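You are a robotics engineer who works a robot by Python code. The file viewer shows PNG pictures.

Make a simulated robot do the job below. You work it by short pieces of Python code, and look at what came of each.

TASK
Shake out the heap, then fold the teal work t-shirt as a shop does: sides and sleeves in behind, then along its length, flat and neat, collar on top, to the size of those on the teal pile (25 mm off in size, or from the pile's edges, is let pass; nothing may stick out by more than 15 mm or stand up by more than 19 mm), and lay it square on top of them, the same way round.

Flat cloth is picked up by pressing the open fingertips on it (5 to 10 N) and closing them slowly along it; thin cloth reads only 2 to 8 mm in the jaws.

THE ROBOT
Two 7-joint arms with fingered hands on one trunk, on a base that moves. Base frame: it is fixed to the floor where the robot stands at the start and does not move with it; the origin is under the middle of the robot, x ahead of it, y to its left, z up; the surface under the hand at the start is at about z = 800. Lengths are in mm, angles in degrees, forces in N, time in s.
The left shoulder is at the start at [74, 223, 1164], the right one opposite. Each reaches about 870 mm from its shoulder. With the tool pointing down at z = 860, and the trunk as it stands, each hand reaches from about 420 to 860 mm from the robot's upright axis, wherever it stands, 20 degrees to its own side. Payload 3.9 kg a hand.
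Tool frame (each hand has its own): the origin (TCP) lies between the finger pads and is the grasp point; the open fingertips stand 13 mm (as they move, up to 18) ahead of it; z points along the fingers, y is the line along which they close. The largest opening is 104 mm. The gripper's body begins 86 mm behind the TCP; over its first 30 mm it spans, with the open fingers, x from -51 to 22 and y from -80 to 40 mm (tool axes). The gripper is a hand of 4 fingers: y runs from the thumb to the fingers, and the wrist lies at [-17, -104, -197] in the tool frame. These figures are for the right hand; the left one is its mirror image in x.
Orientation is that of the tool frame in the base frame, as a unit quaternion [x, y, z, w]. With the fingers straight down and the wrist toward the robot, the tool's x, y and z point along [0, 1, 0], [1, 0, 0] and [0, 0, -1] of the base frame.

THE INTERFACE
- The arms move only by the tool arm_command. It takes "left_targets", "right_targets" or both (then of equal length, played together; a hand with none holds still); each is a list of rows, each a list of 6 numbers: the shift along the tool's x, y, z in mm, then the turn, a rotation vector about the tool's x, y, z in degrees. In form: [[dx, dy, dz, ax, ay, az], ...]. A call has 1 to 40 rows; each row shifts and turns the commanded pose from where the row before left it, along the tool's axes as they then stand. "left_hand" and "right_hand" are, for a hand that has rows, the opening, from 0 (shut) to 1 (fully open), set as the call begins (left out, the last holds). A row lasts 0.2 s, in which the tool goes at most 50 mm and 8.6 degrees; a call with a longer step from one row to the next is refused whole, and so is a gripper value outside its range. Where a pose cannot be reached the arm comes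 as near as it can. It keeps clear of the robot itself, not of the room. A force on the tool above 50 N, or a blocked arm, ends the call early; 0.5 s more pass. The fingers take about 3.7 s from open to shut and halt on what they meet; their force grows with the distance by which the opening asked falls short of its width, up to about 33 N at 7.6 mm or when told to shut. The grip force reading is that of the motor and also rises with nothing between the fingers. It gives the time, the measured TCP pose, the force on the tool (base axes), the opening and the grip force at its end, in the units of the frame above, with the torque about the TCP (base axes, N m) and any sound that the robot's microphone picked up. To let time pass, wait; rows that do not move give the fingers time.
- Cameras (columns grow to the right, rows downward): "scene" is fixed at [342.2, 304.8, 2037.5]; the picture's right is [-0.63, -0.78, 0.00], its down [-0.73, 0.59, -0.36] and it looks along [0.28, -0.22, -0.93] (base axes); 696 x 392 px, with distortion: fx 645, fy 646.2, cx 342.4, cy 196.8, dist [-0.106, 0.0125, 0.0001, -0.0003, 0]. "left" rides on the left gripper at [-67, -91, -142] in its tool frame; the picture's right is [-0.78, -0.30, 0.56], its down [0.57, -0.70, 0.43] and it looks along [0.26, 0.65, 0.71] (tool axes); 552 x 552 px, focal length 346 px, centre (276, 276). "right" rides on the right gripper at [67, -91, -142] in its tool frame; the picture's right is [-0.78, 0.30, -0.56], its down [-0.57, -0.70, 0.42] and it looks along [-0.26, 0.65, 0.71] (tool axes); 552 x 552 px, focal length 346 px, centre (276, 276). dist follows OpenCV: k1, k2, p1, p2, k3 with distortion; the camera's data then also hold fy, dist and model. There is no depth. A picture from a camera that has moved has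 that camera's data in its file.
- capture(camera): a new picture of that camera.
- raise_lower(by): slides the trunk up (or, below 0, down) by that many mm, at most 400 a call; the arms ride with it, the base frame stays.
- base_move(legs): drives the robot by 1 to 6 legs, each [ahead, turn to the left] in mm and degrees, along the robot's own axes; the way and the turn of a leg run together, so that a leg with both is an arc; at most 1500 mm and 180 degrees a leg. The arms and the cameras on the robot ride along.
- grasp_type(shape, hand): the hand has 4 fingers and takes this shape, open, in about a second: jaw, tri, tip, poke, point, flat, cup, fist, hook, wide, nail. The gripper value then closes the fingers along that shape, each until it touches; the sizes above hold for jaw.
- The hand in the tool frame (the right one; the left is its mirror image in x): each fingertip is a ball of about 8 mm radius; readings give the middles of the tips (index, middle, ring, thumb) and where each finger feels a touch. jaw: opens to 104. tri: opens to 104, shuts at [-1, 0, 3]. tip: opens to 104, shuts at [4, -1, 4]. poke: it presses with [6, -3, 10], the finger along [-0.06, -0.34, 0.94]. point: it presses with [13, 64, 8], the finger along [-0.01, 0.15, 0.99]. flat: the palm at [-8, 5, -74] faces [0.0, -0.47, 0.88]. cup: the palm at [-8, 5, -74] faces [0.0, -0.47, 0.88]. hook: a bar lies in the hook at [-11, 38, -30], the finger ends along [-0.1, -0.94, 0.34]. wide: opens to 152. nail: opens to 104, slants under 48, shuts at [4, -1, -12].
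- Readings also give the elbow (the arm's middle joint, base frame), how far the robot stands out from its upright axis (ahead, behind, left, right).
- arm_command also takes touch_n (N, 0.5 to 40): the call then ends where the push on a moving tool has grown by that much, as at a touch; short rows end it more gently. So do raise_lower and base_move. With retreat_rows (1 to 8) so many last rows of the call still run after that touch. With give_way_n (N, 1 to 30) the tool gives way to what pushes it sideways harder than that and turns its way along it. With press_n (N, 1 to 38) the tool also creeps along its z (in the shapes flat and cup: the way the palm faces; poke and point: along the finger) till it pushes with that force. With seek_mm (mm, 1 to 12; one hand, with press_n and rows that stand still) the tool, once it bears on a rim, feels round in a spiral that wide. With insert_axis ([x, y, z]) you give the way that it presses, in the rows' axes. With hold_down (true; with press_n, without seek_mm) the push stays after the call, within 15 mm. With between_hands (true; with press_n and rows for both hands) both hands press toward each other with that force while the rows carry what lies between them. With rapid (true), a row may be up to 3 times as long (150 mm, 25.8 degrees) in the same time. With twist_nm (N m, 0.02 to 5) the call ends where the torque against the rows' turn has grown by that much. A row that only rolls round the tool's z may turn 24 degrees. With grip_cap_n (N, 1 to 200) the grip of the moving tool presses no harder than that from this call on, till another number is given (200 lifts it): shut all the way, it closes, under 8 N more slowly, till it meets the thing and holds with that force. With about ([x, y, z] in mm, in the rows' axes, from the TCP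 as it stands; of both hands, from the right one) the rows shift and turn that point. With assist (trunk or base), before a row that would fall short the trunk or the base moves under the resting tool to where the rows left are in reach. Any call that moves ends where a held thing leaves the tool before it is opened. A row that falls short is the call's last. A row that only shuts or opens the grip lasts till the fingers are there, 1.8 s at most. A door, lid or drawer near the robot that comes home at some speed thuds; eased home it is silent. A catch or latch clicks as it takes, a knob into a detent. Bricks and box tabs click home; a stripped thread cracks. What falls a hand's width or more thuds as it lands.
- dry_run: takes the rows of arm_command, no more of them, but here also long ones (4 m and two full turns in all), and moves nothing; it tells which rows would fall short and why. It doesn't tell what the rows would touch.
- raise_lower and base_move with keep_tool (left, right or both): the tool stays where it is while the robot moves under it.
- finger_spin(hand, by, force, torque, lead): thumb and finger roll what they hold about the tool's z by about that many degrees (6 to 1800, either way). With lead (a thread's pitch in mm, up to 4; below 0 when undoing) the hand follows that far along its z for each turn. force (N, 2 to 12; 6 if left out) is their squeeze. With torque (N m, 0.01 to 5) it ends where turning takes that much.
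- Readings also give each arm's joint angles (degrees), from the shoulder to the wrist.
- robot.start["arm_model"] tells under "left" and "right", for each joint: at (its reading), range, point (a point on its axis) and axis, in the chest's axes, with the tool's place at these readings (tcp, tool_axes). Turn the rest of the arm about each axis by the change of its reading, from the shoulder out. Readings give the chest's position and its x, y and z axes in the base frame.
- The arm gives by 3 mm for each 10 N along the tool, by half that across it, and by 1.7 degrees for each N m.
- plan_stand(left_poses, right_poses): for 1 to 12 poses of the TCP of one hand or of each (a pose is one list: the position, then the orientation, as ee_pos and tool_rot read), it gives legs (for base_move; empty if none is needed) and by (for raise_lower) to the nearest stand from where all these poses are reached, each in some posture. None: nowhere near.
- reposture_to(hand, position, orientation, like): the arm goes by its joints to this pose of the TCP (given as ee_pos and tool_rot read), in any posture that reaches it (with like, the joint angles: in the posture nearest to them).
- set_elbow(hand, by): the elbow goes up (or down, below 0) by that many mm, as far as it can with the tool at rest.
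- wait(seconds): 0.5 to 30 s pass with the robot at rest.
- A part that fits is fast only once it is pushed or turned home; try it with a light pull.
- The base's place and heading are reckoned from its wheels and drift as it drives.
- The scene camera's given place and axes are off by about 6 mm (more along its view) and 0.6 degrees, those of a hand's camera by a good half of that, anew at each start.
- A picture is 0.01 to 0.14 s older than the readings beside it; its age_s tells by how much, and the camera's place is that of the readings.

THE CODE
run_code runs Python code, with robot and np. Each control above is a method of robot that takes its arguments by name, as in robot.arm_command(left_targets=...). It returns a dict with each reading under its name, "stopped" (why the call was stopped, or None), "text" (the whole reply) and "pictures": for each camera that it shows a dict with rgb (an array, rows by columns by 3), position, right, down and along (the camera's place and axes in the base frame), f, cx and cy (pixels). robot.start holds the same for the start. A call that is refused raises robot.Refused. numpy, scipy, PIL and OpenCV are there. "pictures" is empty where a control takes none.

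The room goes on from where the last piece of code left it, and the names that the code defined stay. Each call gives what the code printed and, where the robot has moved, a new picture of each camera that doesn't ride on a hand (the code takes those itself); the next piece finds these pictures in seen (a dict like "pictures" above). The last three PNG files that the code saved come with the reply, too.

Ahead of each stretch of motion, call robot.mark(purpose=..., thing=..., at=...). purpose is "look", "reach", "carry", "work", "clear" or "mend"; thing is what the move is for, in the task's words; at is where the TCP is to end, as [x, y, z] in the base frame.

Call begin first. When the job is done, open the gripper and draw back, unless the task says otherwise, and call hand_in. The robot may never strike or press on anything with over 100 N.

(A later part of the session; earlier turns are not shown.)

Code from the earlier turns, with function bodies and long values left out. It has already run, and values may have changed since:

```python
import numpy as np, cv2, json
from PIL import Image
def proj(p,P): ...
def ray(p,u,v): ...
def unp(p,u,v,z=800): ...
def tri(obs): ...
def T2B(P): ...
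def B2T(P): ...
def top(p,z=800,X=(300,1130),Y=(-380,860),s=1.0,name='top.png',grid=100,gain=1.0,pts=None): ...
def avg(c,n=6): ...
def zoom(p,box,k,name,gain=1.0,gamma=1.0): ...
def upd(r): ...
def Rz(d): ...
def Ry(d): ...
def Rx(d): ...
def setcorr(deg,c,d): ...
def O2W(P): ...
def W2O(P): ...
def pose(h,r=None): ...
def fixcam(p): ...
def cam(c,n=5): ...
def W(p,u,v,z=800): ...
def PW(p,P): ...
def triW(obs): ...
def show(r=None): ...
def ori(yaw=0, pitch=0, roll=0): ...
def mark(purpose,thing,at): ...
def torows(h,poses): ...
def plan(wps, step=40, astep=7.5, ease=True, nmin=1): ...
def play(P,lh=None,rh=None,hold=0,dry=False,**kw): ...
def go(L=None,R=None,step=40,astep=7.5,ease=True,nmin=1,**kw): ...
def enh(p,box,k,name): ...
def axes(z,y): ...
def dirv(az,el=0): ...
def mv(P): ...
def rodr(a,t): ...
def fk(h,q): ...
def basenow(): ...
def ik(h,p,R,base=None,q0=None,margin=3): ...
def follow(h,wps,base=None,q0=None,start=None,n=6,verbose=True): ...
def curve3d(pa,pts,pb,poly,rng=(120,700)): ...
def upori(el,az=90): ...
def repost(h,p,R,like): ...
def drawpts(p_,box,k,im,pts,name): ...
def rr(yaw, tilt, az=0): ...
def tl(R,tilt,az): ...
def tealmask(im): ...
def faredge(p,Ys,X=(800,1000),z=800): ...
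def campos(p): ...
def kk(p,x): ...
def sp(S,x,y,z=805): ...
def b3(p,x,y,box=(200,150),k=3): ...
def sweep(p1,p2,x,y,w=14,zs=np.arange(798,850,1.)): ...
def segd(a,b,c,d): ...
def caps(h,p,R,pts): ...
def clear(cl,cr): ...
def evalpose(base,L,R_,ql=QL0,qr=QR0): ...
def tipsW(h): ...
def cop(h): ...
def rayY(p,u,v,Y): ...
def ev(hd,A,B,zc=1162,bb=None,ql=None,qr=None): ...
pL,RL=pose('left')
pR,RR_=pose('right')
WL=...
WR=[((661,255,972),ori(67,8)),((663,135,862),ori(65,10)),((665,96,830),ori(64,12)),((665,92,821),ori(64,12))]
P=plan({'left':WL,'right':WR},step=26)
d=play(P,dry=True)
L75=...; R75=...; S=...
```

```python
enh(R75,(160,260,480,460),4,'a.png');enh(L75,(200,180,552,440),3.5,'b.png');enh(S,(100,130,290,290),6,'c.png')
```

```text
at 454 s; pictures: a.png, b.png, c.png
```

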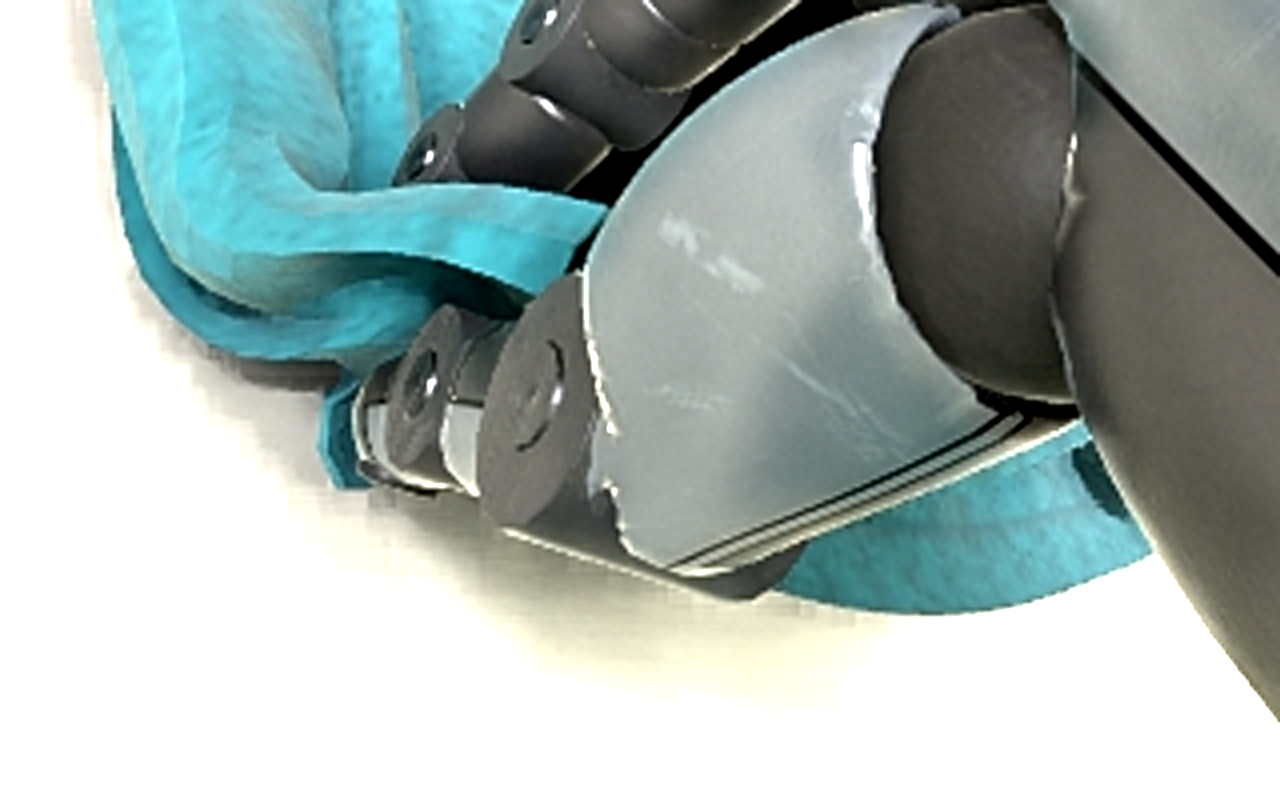

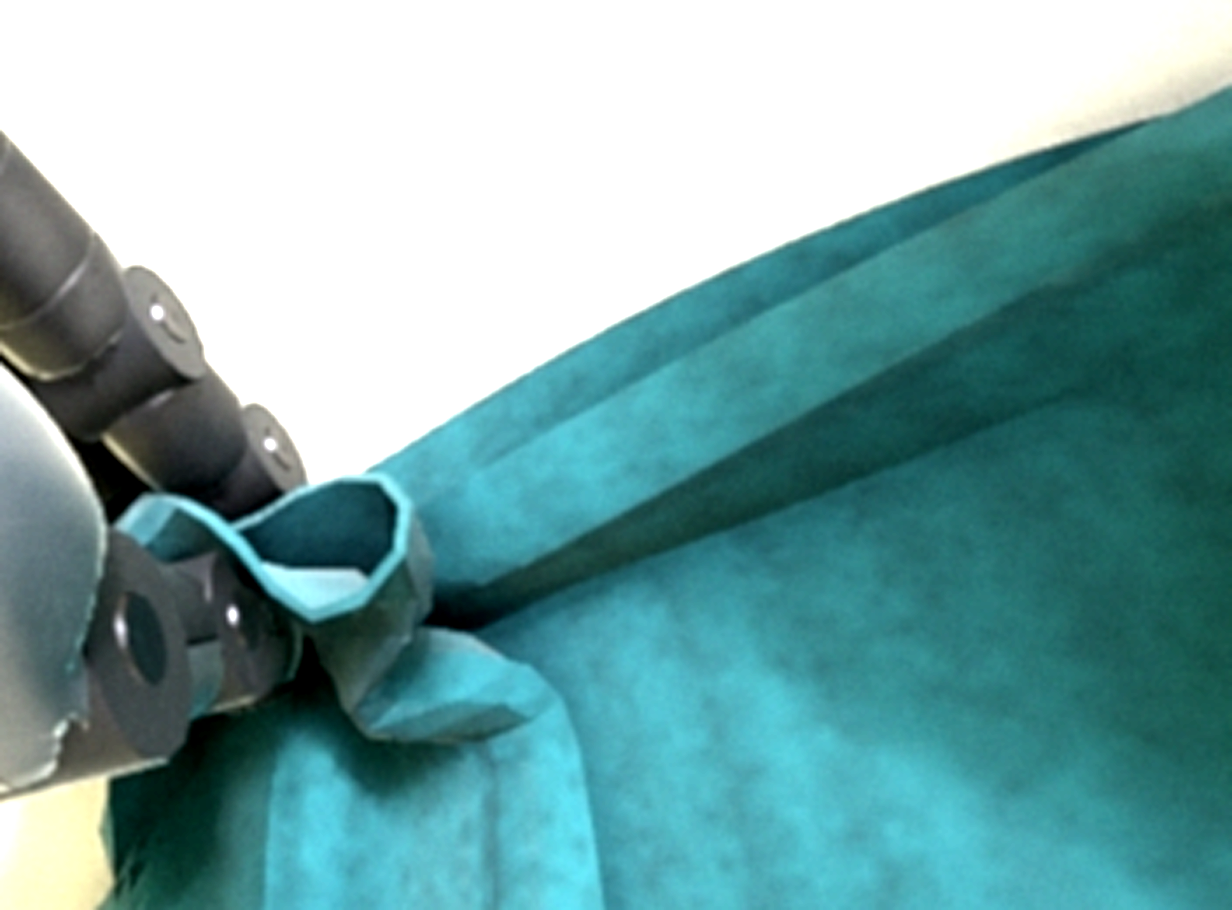

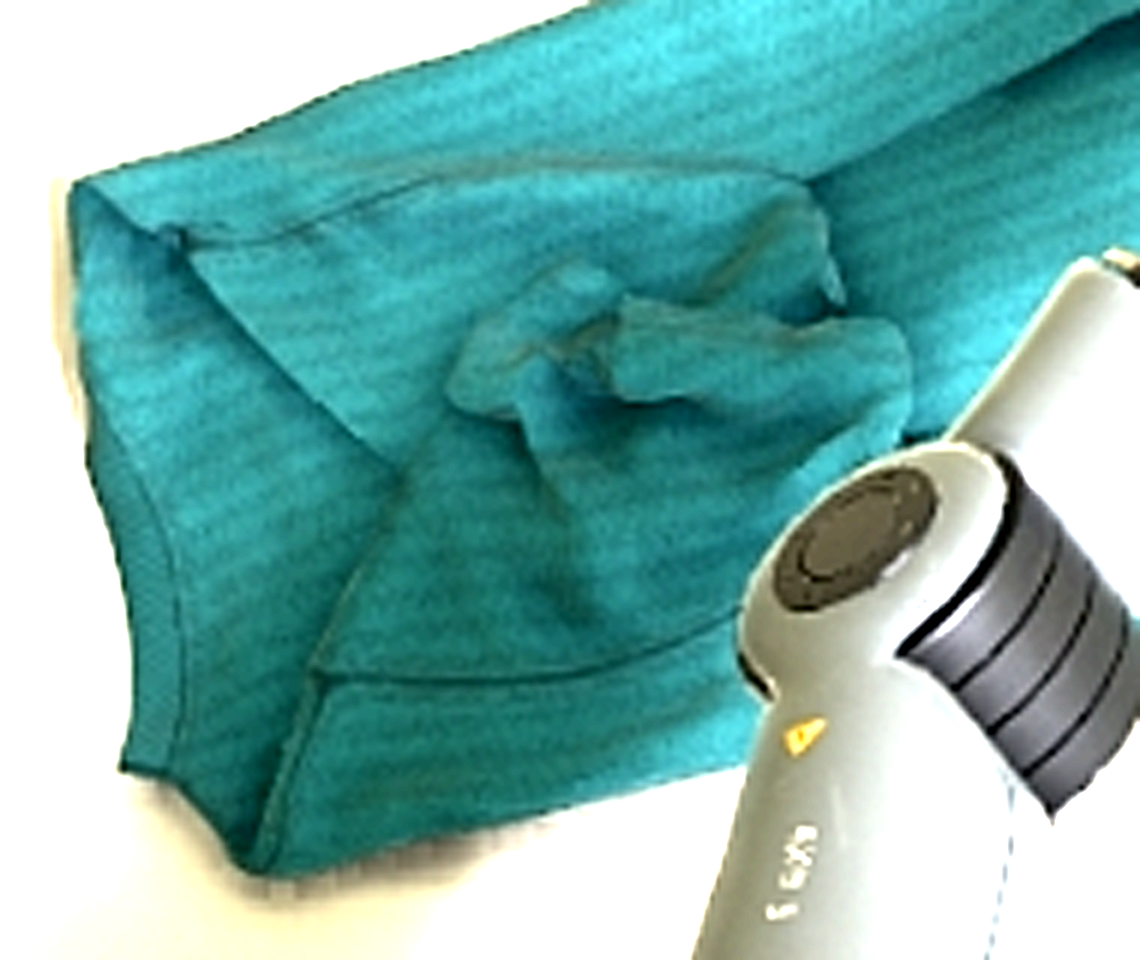

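```python
mark('clear','hem of the teal t-shirt',(862,86,860))
pL,RL=pose('left');pR,RR_=pose('right')
P={'left':[(pL+dirv(-67)*8*s+[0,0,-4*min(1,2*s)],RL) for s in np.linspace(0.1,1,8)],'right':[(pR-dirv(64)*8*s+[0,0,-2*min(1,2*s)],RR_) for s in np.linspace(0.1,1,8)]}
r=play(P,lh=0.42,rh=0.42,hold=1)
r=go(L=[(pL+dirv(-67)*10+[0,0,25],None),((850,150,900),tl(ori(-55,2),10,23))],R=[(pR-dirv(64)*10+[0,0,25],None),((690,110,900),ori(45,8))],step=25,hold=1);show()
L76=cam('left');R76=cam('right');S=cam('scene')
Image.fromarray(np.hstack([L76['rgb'],R76['rgb']])).resize((1656,828)).save('c.png')
top(S,808,(450,1030),(-50,800),1.5,'a.png',gain=1.5)
```

```text
t 458.1 stopped None
left [850.7 150.5 900.1] z [ 0.18  0.04 -0.98] y [ 0.56 -0.82  0.07] F [-0.2  0.2 -0.3] w 44.7 gf 0.0 q [49, 24, -38, 79, 33, -64, 8]
right [689.7 110.3 900.4] z [ 0.11  0.1  -0.99] y [0.7  0.7  0.15] F [ 0.2 -0.1  0.5] w 43.9 gf 0.1 q [58, 56, -62, 106, 84, -42, -10]
base [155.8 358.3] -21.6 chest z 1164.5
at 458 s; pictures: scene, c.png, a.png
```

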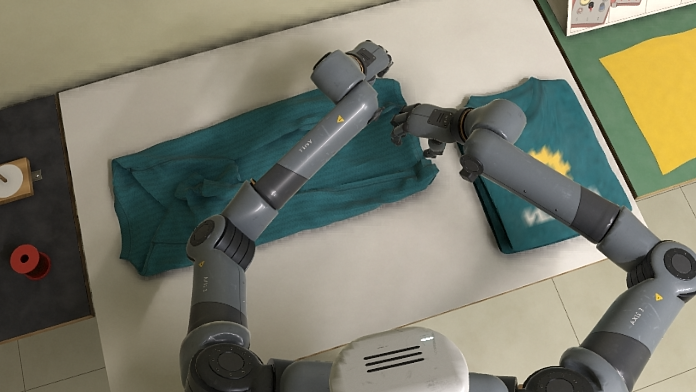

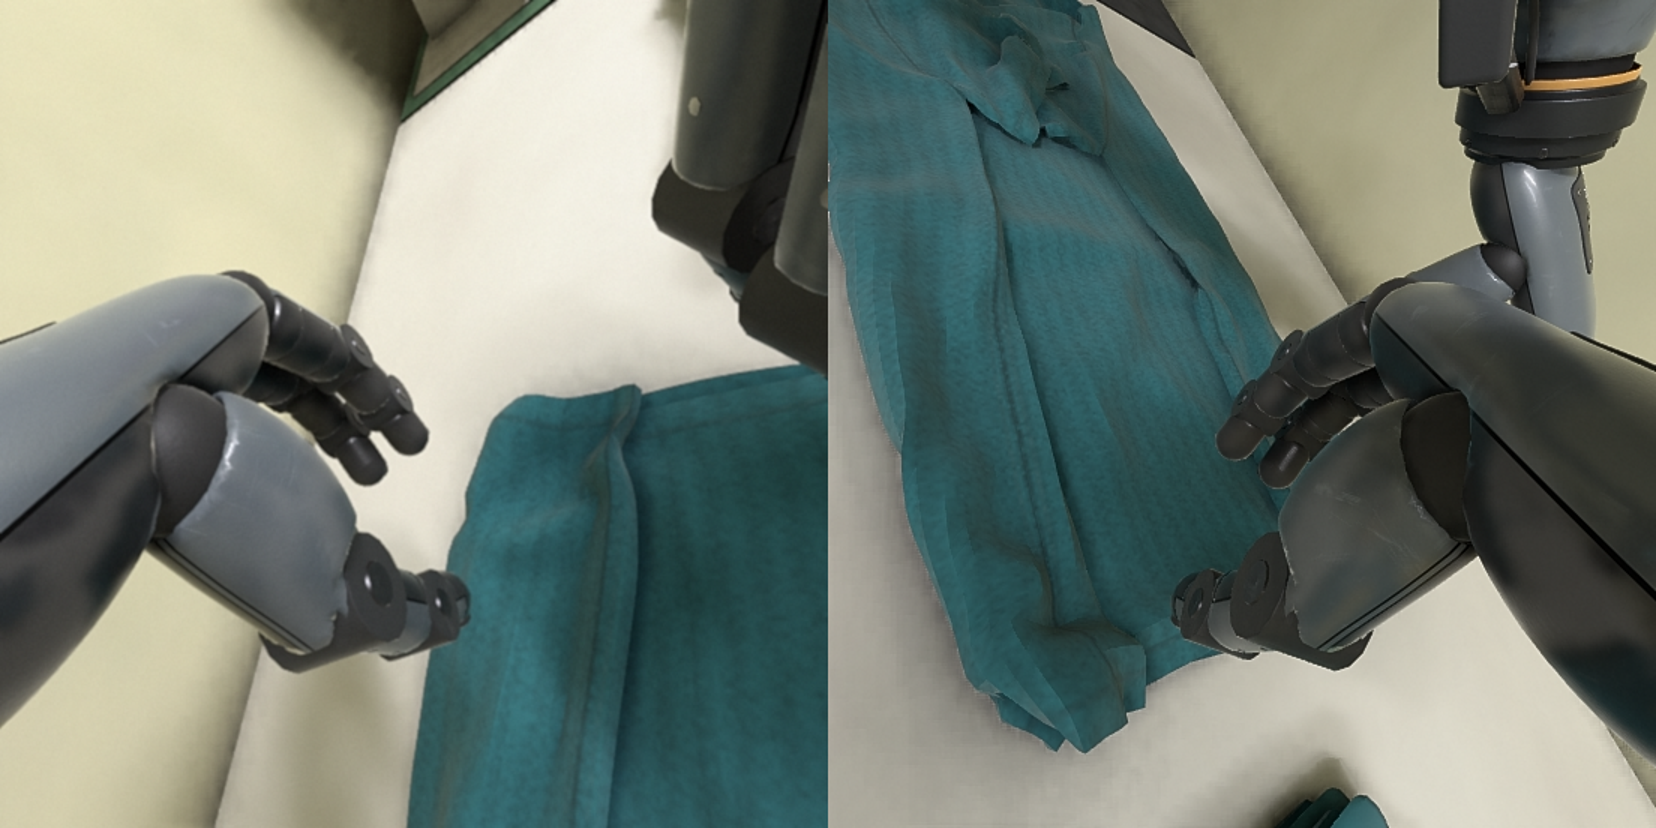

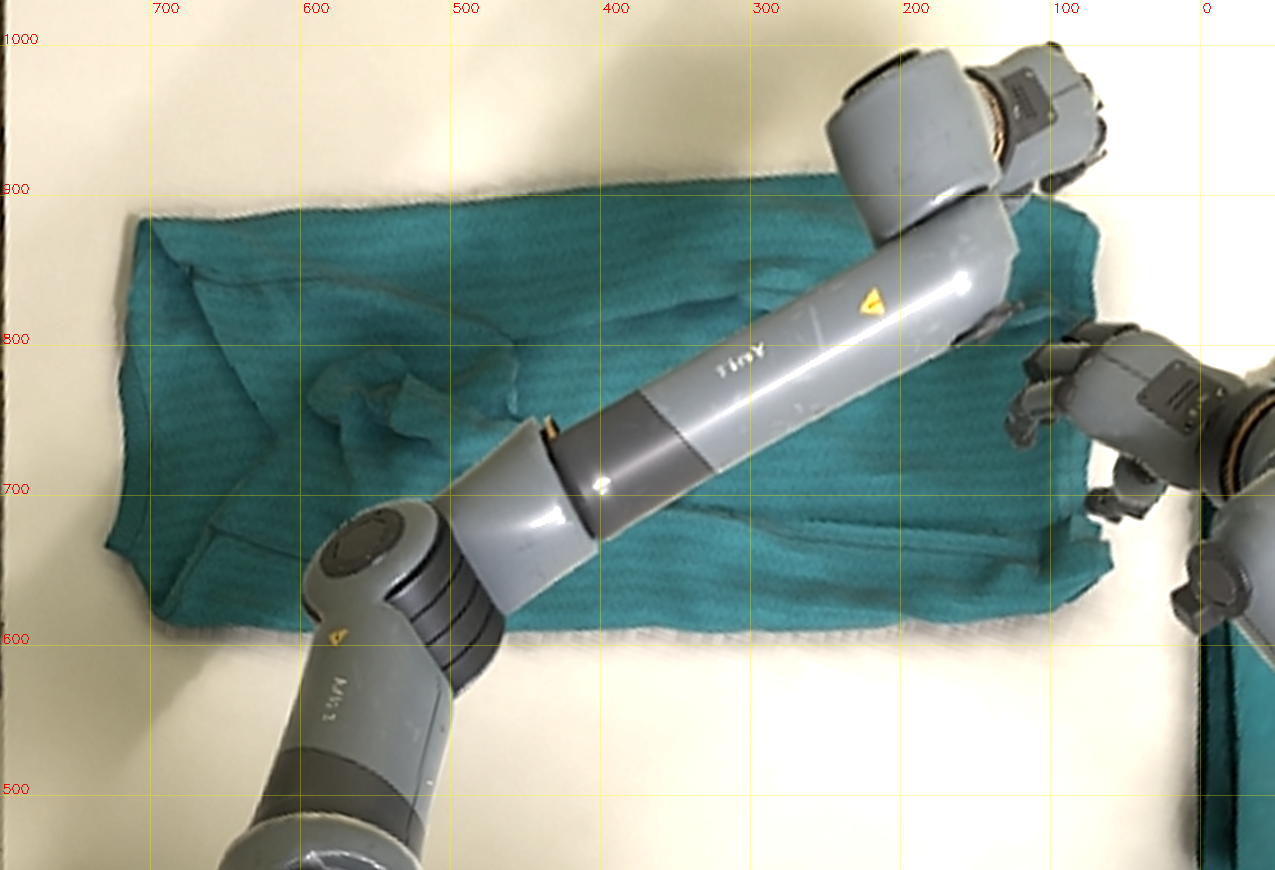

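```python
mark('reach','far side flap of the teal t-shirt',(830,385,855))
RLf=ori(-5,7);RRf=ori(3,7)
P=plan({'left':[((830,300,900),ori(-25,6)),((828,385,858),RLf)],'right':[((780,125,900),ori(22,7)),((836,145,858),RRf)]},step=35)
d=play(P,dry=True)
if 'every row' in d['text']:
    r=play(P,lh=0.35,rh=0.35,hold=1);show()
    L77=cam('left');R77=cam('right');S=cam('scene')
    Image.fromarray(np.hstack([L77['rgb'],R77['rgb']])).resize((1656,828)).save('c.png')
    top(S,808,(450,1030),(-50,800),1.5,'a.png',gain=1.5)
    a=top(L77,808,(700,1000),(200,500),2.5,None,gain=1.6,grid=50,pts=tipsW('left'))
    b_=top(R77,808,(700,1000),(30,330),2.5,None,gain=1.6,grid=50,pts=tipsW('right'))
    Image.fromarray(np.hstack([a,b_])).save('b.png')
```

```text
every row is in reach
left fingertips at the last pose, as now bent (base frame): [[955.0, 48.0, 858.0], [964.0, 67.0, 858.0], [973.0, 86.0, 861.0], [905.0, 84.0, 851.0]]
right fingertips at the last pose, as now bent (base frame): [[884.0, -156.0, 858.0], [879.0, -176.0, 859.0], [872.0, -196.0, 862.0], [825.0, -147.0, 851.0]]
t 460.5 stopped None
left [828.2 385.1 857.7] z [ 0.12 -0.01 -0.99] y [ 0.99 -0.09  0.12] F [ 0.   0.2 -0.4] w 35.7 gf 0.1 q [16, 34, -22, 107, 6, -76, 49]
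right [835.7 145.1 857.8] z [ 0.12  0.01 -0.99] y [0.99 0.06 0.12] F [-0.4 -0.1  0.4] w 37.0 gf 0.0 q [64, 25, -69, 72, 38, -48, 47]
base [155.8 358.3] -21.6 chest z 1165.9
at 460 s; pictures: scene, c.png, a.png, b.png
```

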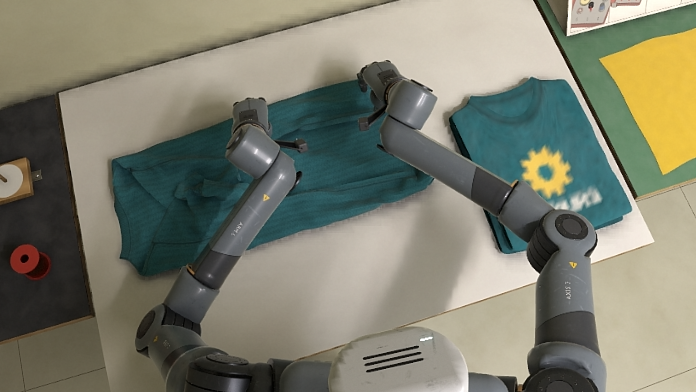

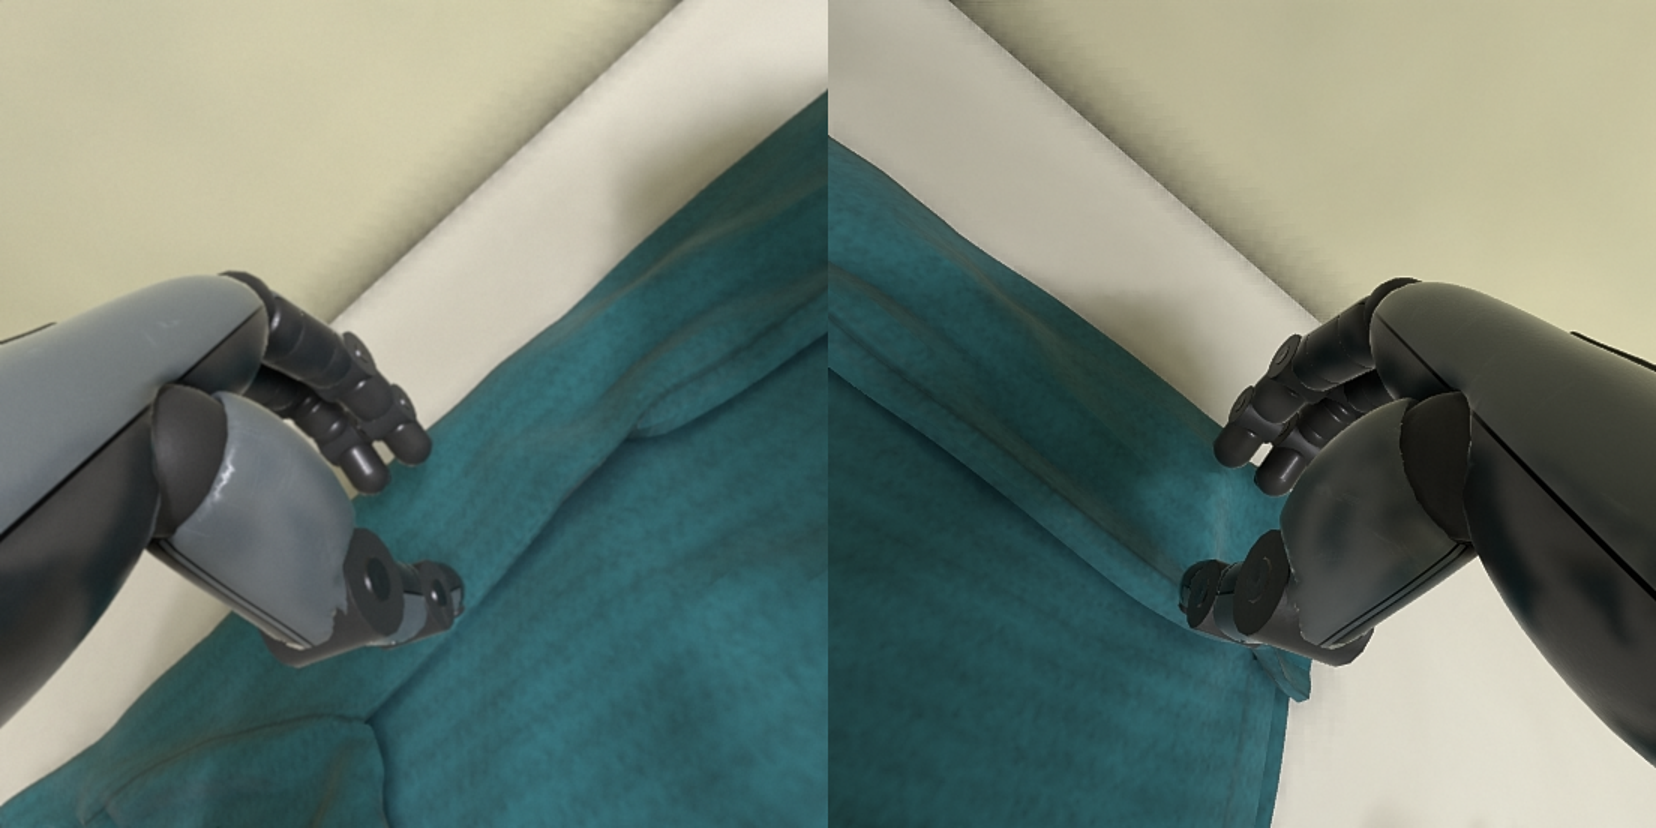

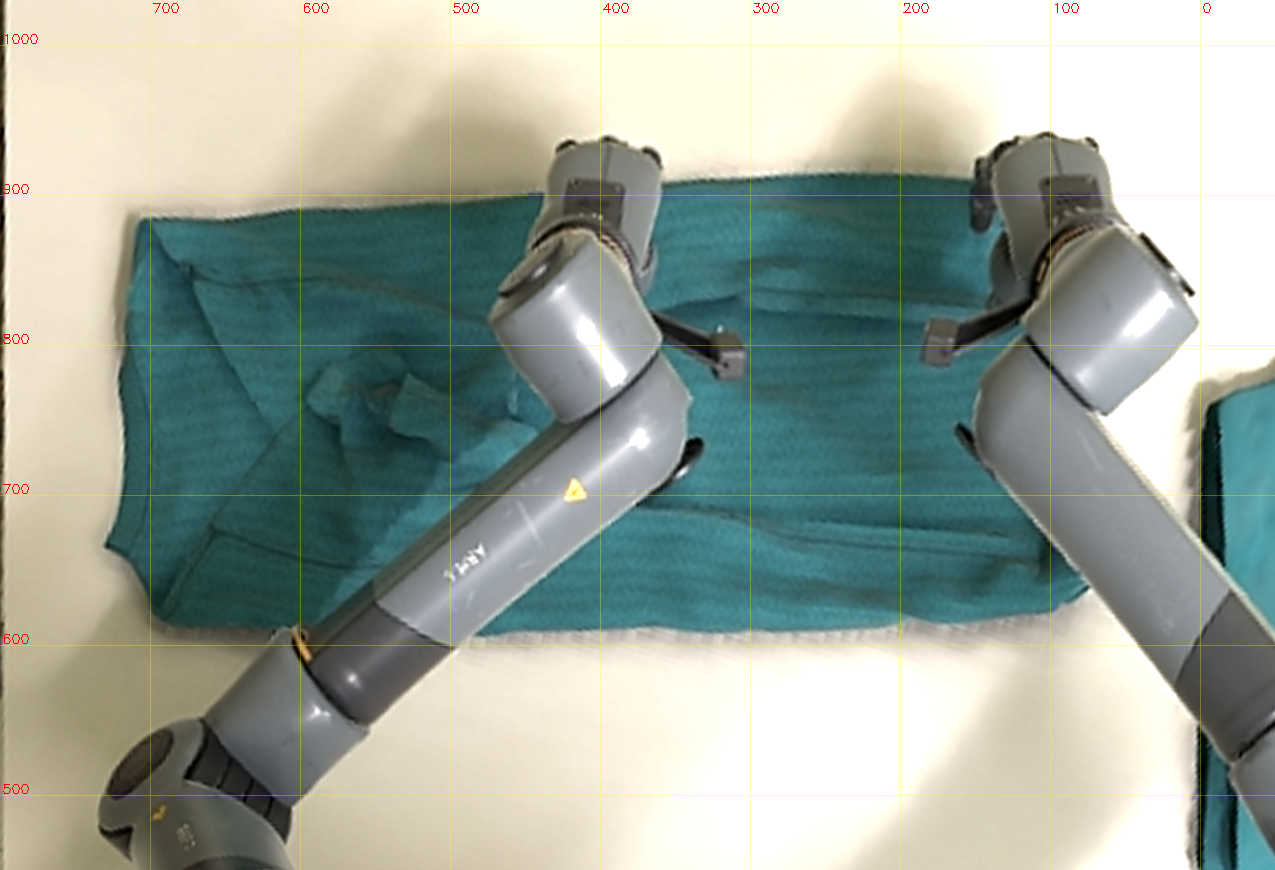

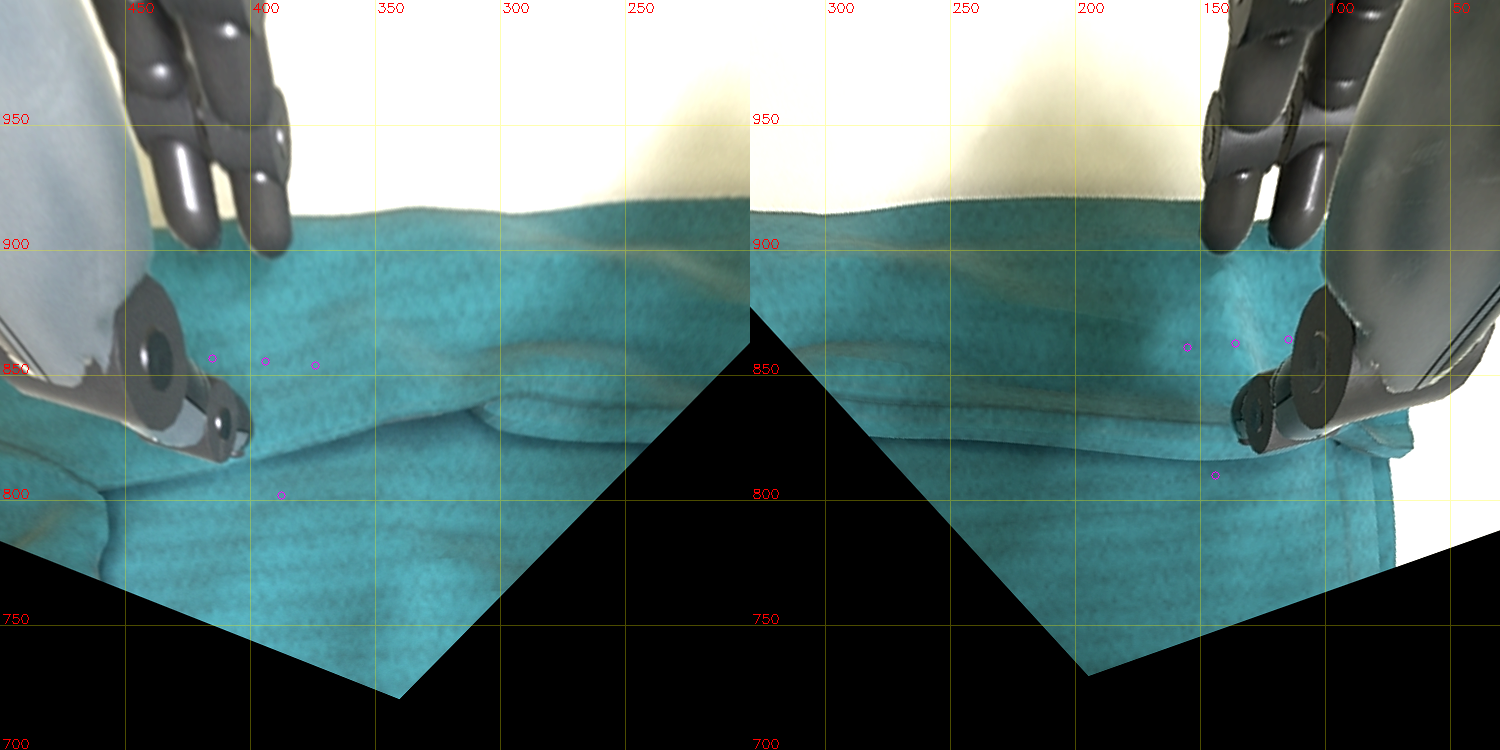

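```python
mark('work','far side flap of the teal t-shirt',(838,385,815))
r=go(L=[((830,385,830),RLf),((830,385,815.5),RLf)],R=[((826,145,832),RRf),((826,145,818.5),RRf)],step=15,touch_n=6,hold=1);show()
pL,_=pose('left');pR,_=pose('right')
P={'left':[(pL+dirv(-5)*10*s+[0,0,-1.5*s],RLf) for s in np.linspace(0.1,1,7)],'right':[(pR+dirv(3)*10*s+[0,0,-1.5*s],RRf) for s in np.linspace(0.1,1,7)]}
r=play(P,lh=0,rh=0,hold=3);show()
print(r['left_fingertips'],r['right_fingertips'])
L78=cam('left');R78=cam('right')
Image.fromarray(np.hstack([L78['rgb'],R78['rgb']])).resize((1656,828)).save('c.png')
```

```text
t 462.7 stopped None
left [830.2 384.7 815.1] z [ 0.12 -0.01 -0.99] y [ 0.99 -0.09  0.12] F [-0.2  0.2  0. ] w 35.7 gf 0.1 q [14, 34, -24, 102, 4, -70, 51]
right [826.3 144.3 818.4] z [ 0.12  0.   -0.99] y [0.99 0.05 0.12] F [ 0.1 -0.3  0.4] w 37.0 gf 0.0 q [60, 24, -70, 71, 33, -45, 50]
base [155.8 358.3] -21.6 chest z 1164.5
t 465.2 stopped None
left [840.4 383.4 814.5] z [ 0.12 -0.01 -0.99] y [ 0.99 -0.08  0.12] F [-0.2  0.3  0.9] w 0.0 gf 32.8 q [16, 33, -24, 100, 4, -69, 51]
right [836.2 145.3 817.8] z [ 0.12  0.   -0.99] y [0.99 0.05 0.12] F [-0.5  0.   0.9] w 0.0 gf 33.0 q [61, 22, -70, 67, 34, -44, 48]
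base [155.8 358.3] -21.6 chest z 1164.5
[[-7.1, 2.9, 3.9], [11.2, 4.1, 4.5], [29.6, 0.2, 1.2], [1.5, -9.9, 2.1]] [[6.9, 3.3, 3.8], [-11.1, 3.2, 5.6], [-29.1, 0.9, 0.9], [-1.4, -8.4, 3.2]]
at 467 s; pictures: scene, c.png
```

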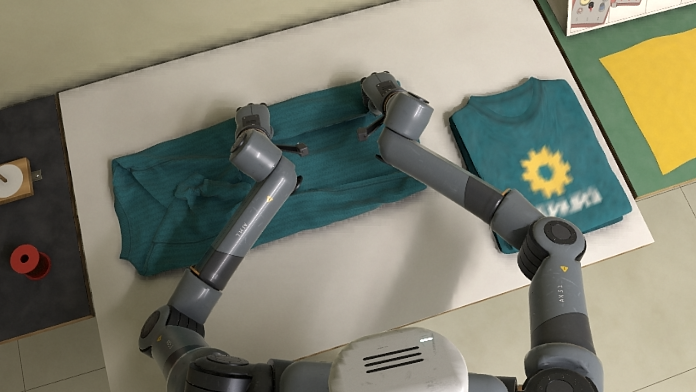

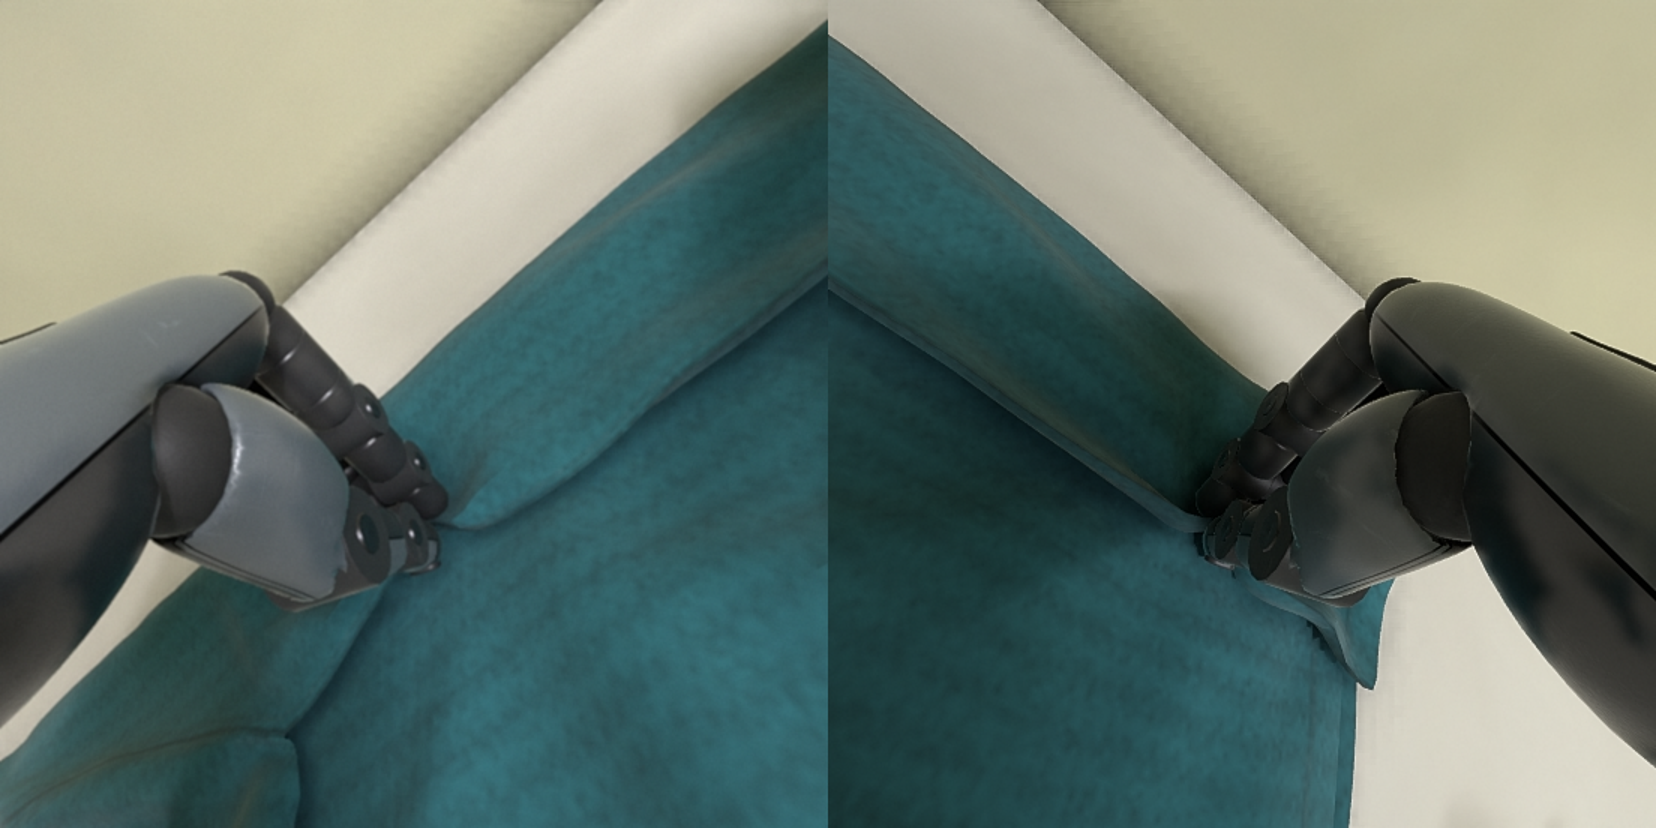

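```python
mark('work','far side flap of the teal t-shirt',(778,385,822))
r=go(L=[((828,385,828),None),((800,385,830),None),((780,385,824),None)],R=[((824,143,831),None),((798,142,833),None),((778,142,827),None)],step=12,hold=1);show()
print(r['left_fingertips'],r['right_fingertips'])
L79=cam('left');R79=cam('right');S=cam('scene')
Image.fromarray(np.hstack([L79['rgb'],R79['rgb']])).resize((1656,828)).save('c.png')
top(S,812,(450,1030),(-50,800),1.5,'a.png',gain=1.5)
```

```text
t 468.6 stopped None
left [779.7 384.7 824.3] z [ 0.13 -0.01 -0.99] y [ 0.99 -0.08  0.13] F [ 0.2  0.3 -0.5] w 0.0 gf 32.1 q [8, 33, -25, 113, 0, -75, 53]
right [778.3 141.8 825.9] z [ 0.12  0.   -0.99] y [0.99 0.05 0.12] F [-0.1 -0.   0.8] w 0.0 gf 33.2 q [55, 32, -70, 86, 28, -50, 54]
base [155.8 358.3] -21.6 chest z 1165.4
[[-6.9, 1.6, 3.9], [11.2, 4.1, 4.5], [29.6, 0.2, 1.2], [2.7, -9.5, 3.1]] [[6.9, 3.3, 3.8], [-11.1, 3.2, 5.6], [-29.1, 0.9, 0.9], [-1.4, -8.4, 3.2]]
at 469 s; pictures: scene, c.png, a.png
```

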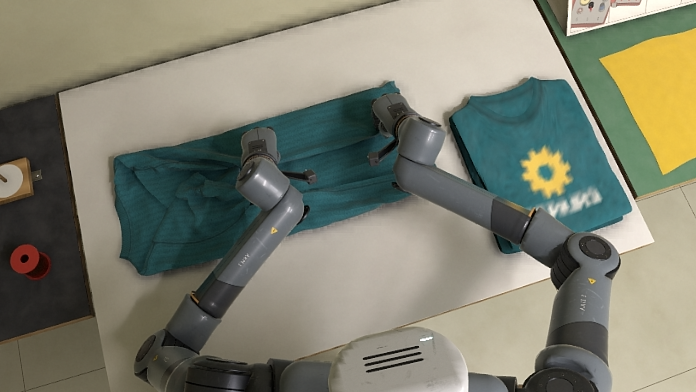

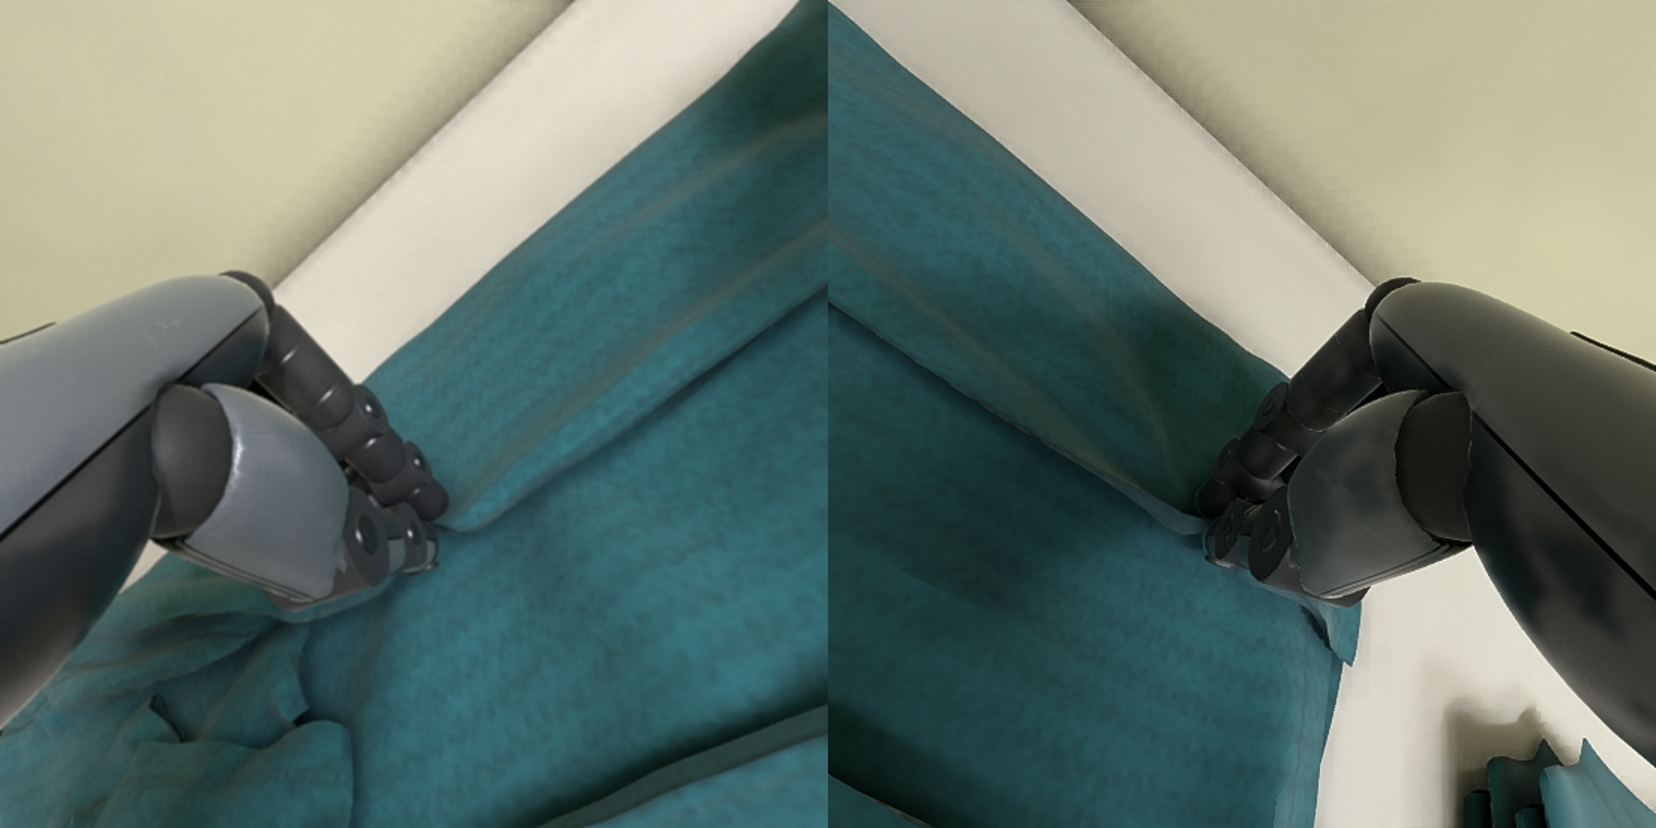

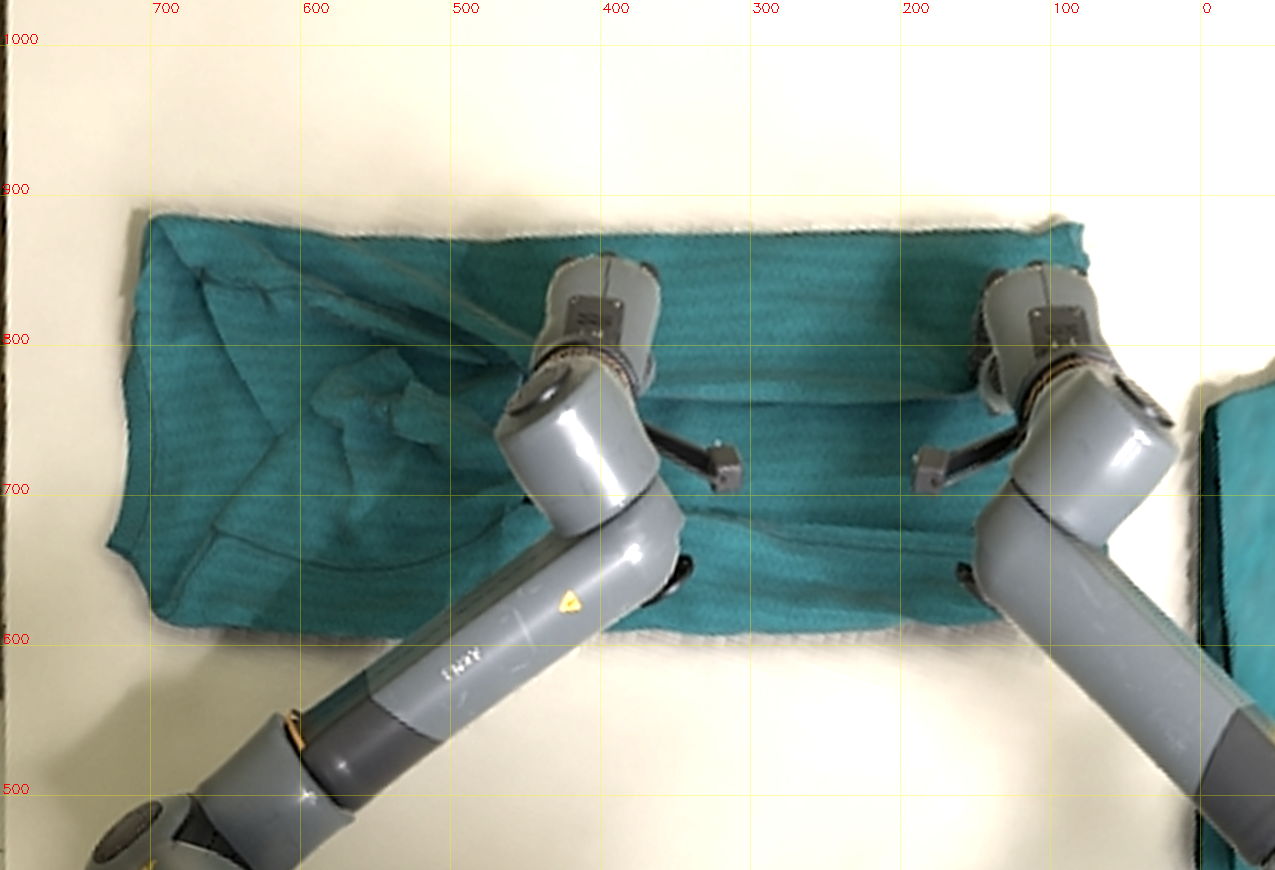

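```python
mark('clear','far side flap of the teal t-shirt',(765,385,850))
P={'left':[(np.array([780-10*s,385,824-5*min(1,2*s)]),RLf) for s in np.linspace(0.15,1,6)],'right':[(np.array([778-10*s,142,827-5*min(1,2*s)]),RRf) for s in np.linspace(0.15,1,6)]}
r=play(P,lh=0.35,rh=0.35)
mark('reach','near side flap of the teal t-shirt',(680,385,858))
RLn=ori(-5,-4);RRn=ori(3,-4)
r=go(L=[((765,385,845),None),((725,385,866),ori(-5,2)),((684,385,858),RLn)],R=[((763,142,847),None),((720,150,866),ori(3,2)),((672,160,858),RRn)],step=25,hold=1);show()
L80=cam('left');R80=cam('right');S=cam('scene')
Image.fromarray(np.hstack([L80['rgb'],R80['rgb']])).resize((1656,828)).save('c.png')
top(S,812,(450,1030),(-50,800),1.5,'a.png',gain=1.5)
a=top(L80,808,(580,880),(200,500),2.5,None,gain=1.6,grid=50,pts=tipsW('left'))
b_=top(R80,808,(580,880),(30,330),2.5,None,gain=1.6,grid=50,pts=tipsW('right'))
Image.fromarray(np.hstack([a,b_])).save('b.png')
```

```text
t 472.3 stopped None
left [684.  384.6 858.4] z [-0.07  0.01 -1.  ] y [ 0.99 -0.08 -0.07] F [-0.1  0.4 -0.4] w 37.4 gf 0.1 q [4, 33, -24, 130, 6, -96, 52]
right [671.4 159.5 858.7] z [-0.07  0.   -1.  ] y [ 1.    0.05 -0.07] F [-0.3 -0.1  0.6] w 37.0 gf 0.1 q [54, 42, -68, 111, 38, -68, 57]
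base [155.8 358.3] -21.6 chest z 1164.7
at 472 s; pictures: scene, c.png, a.png, b.png
```

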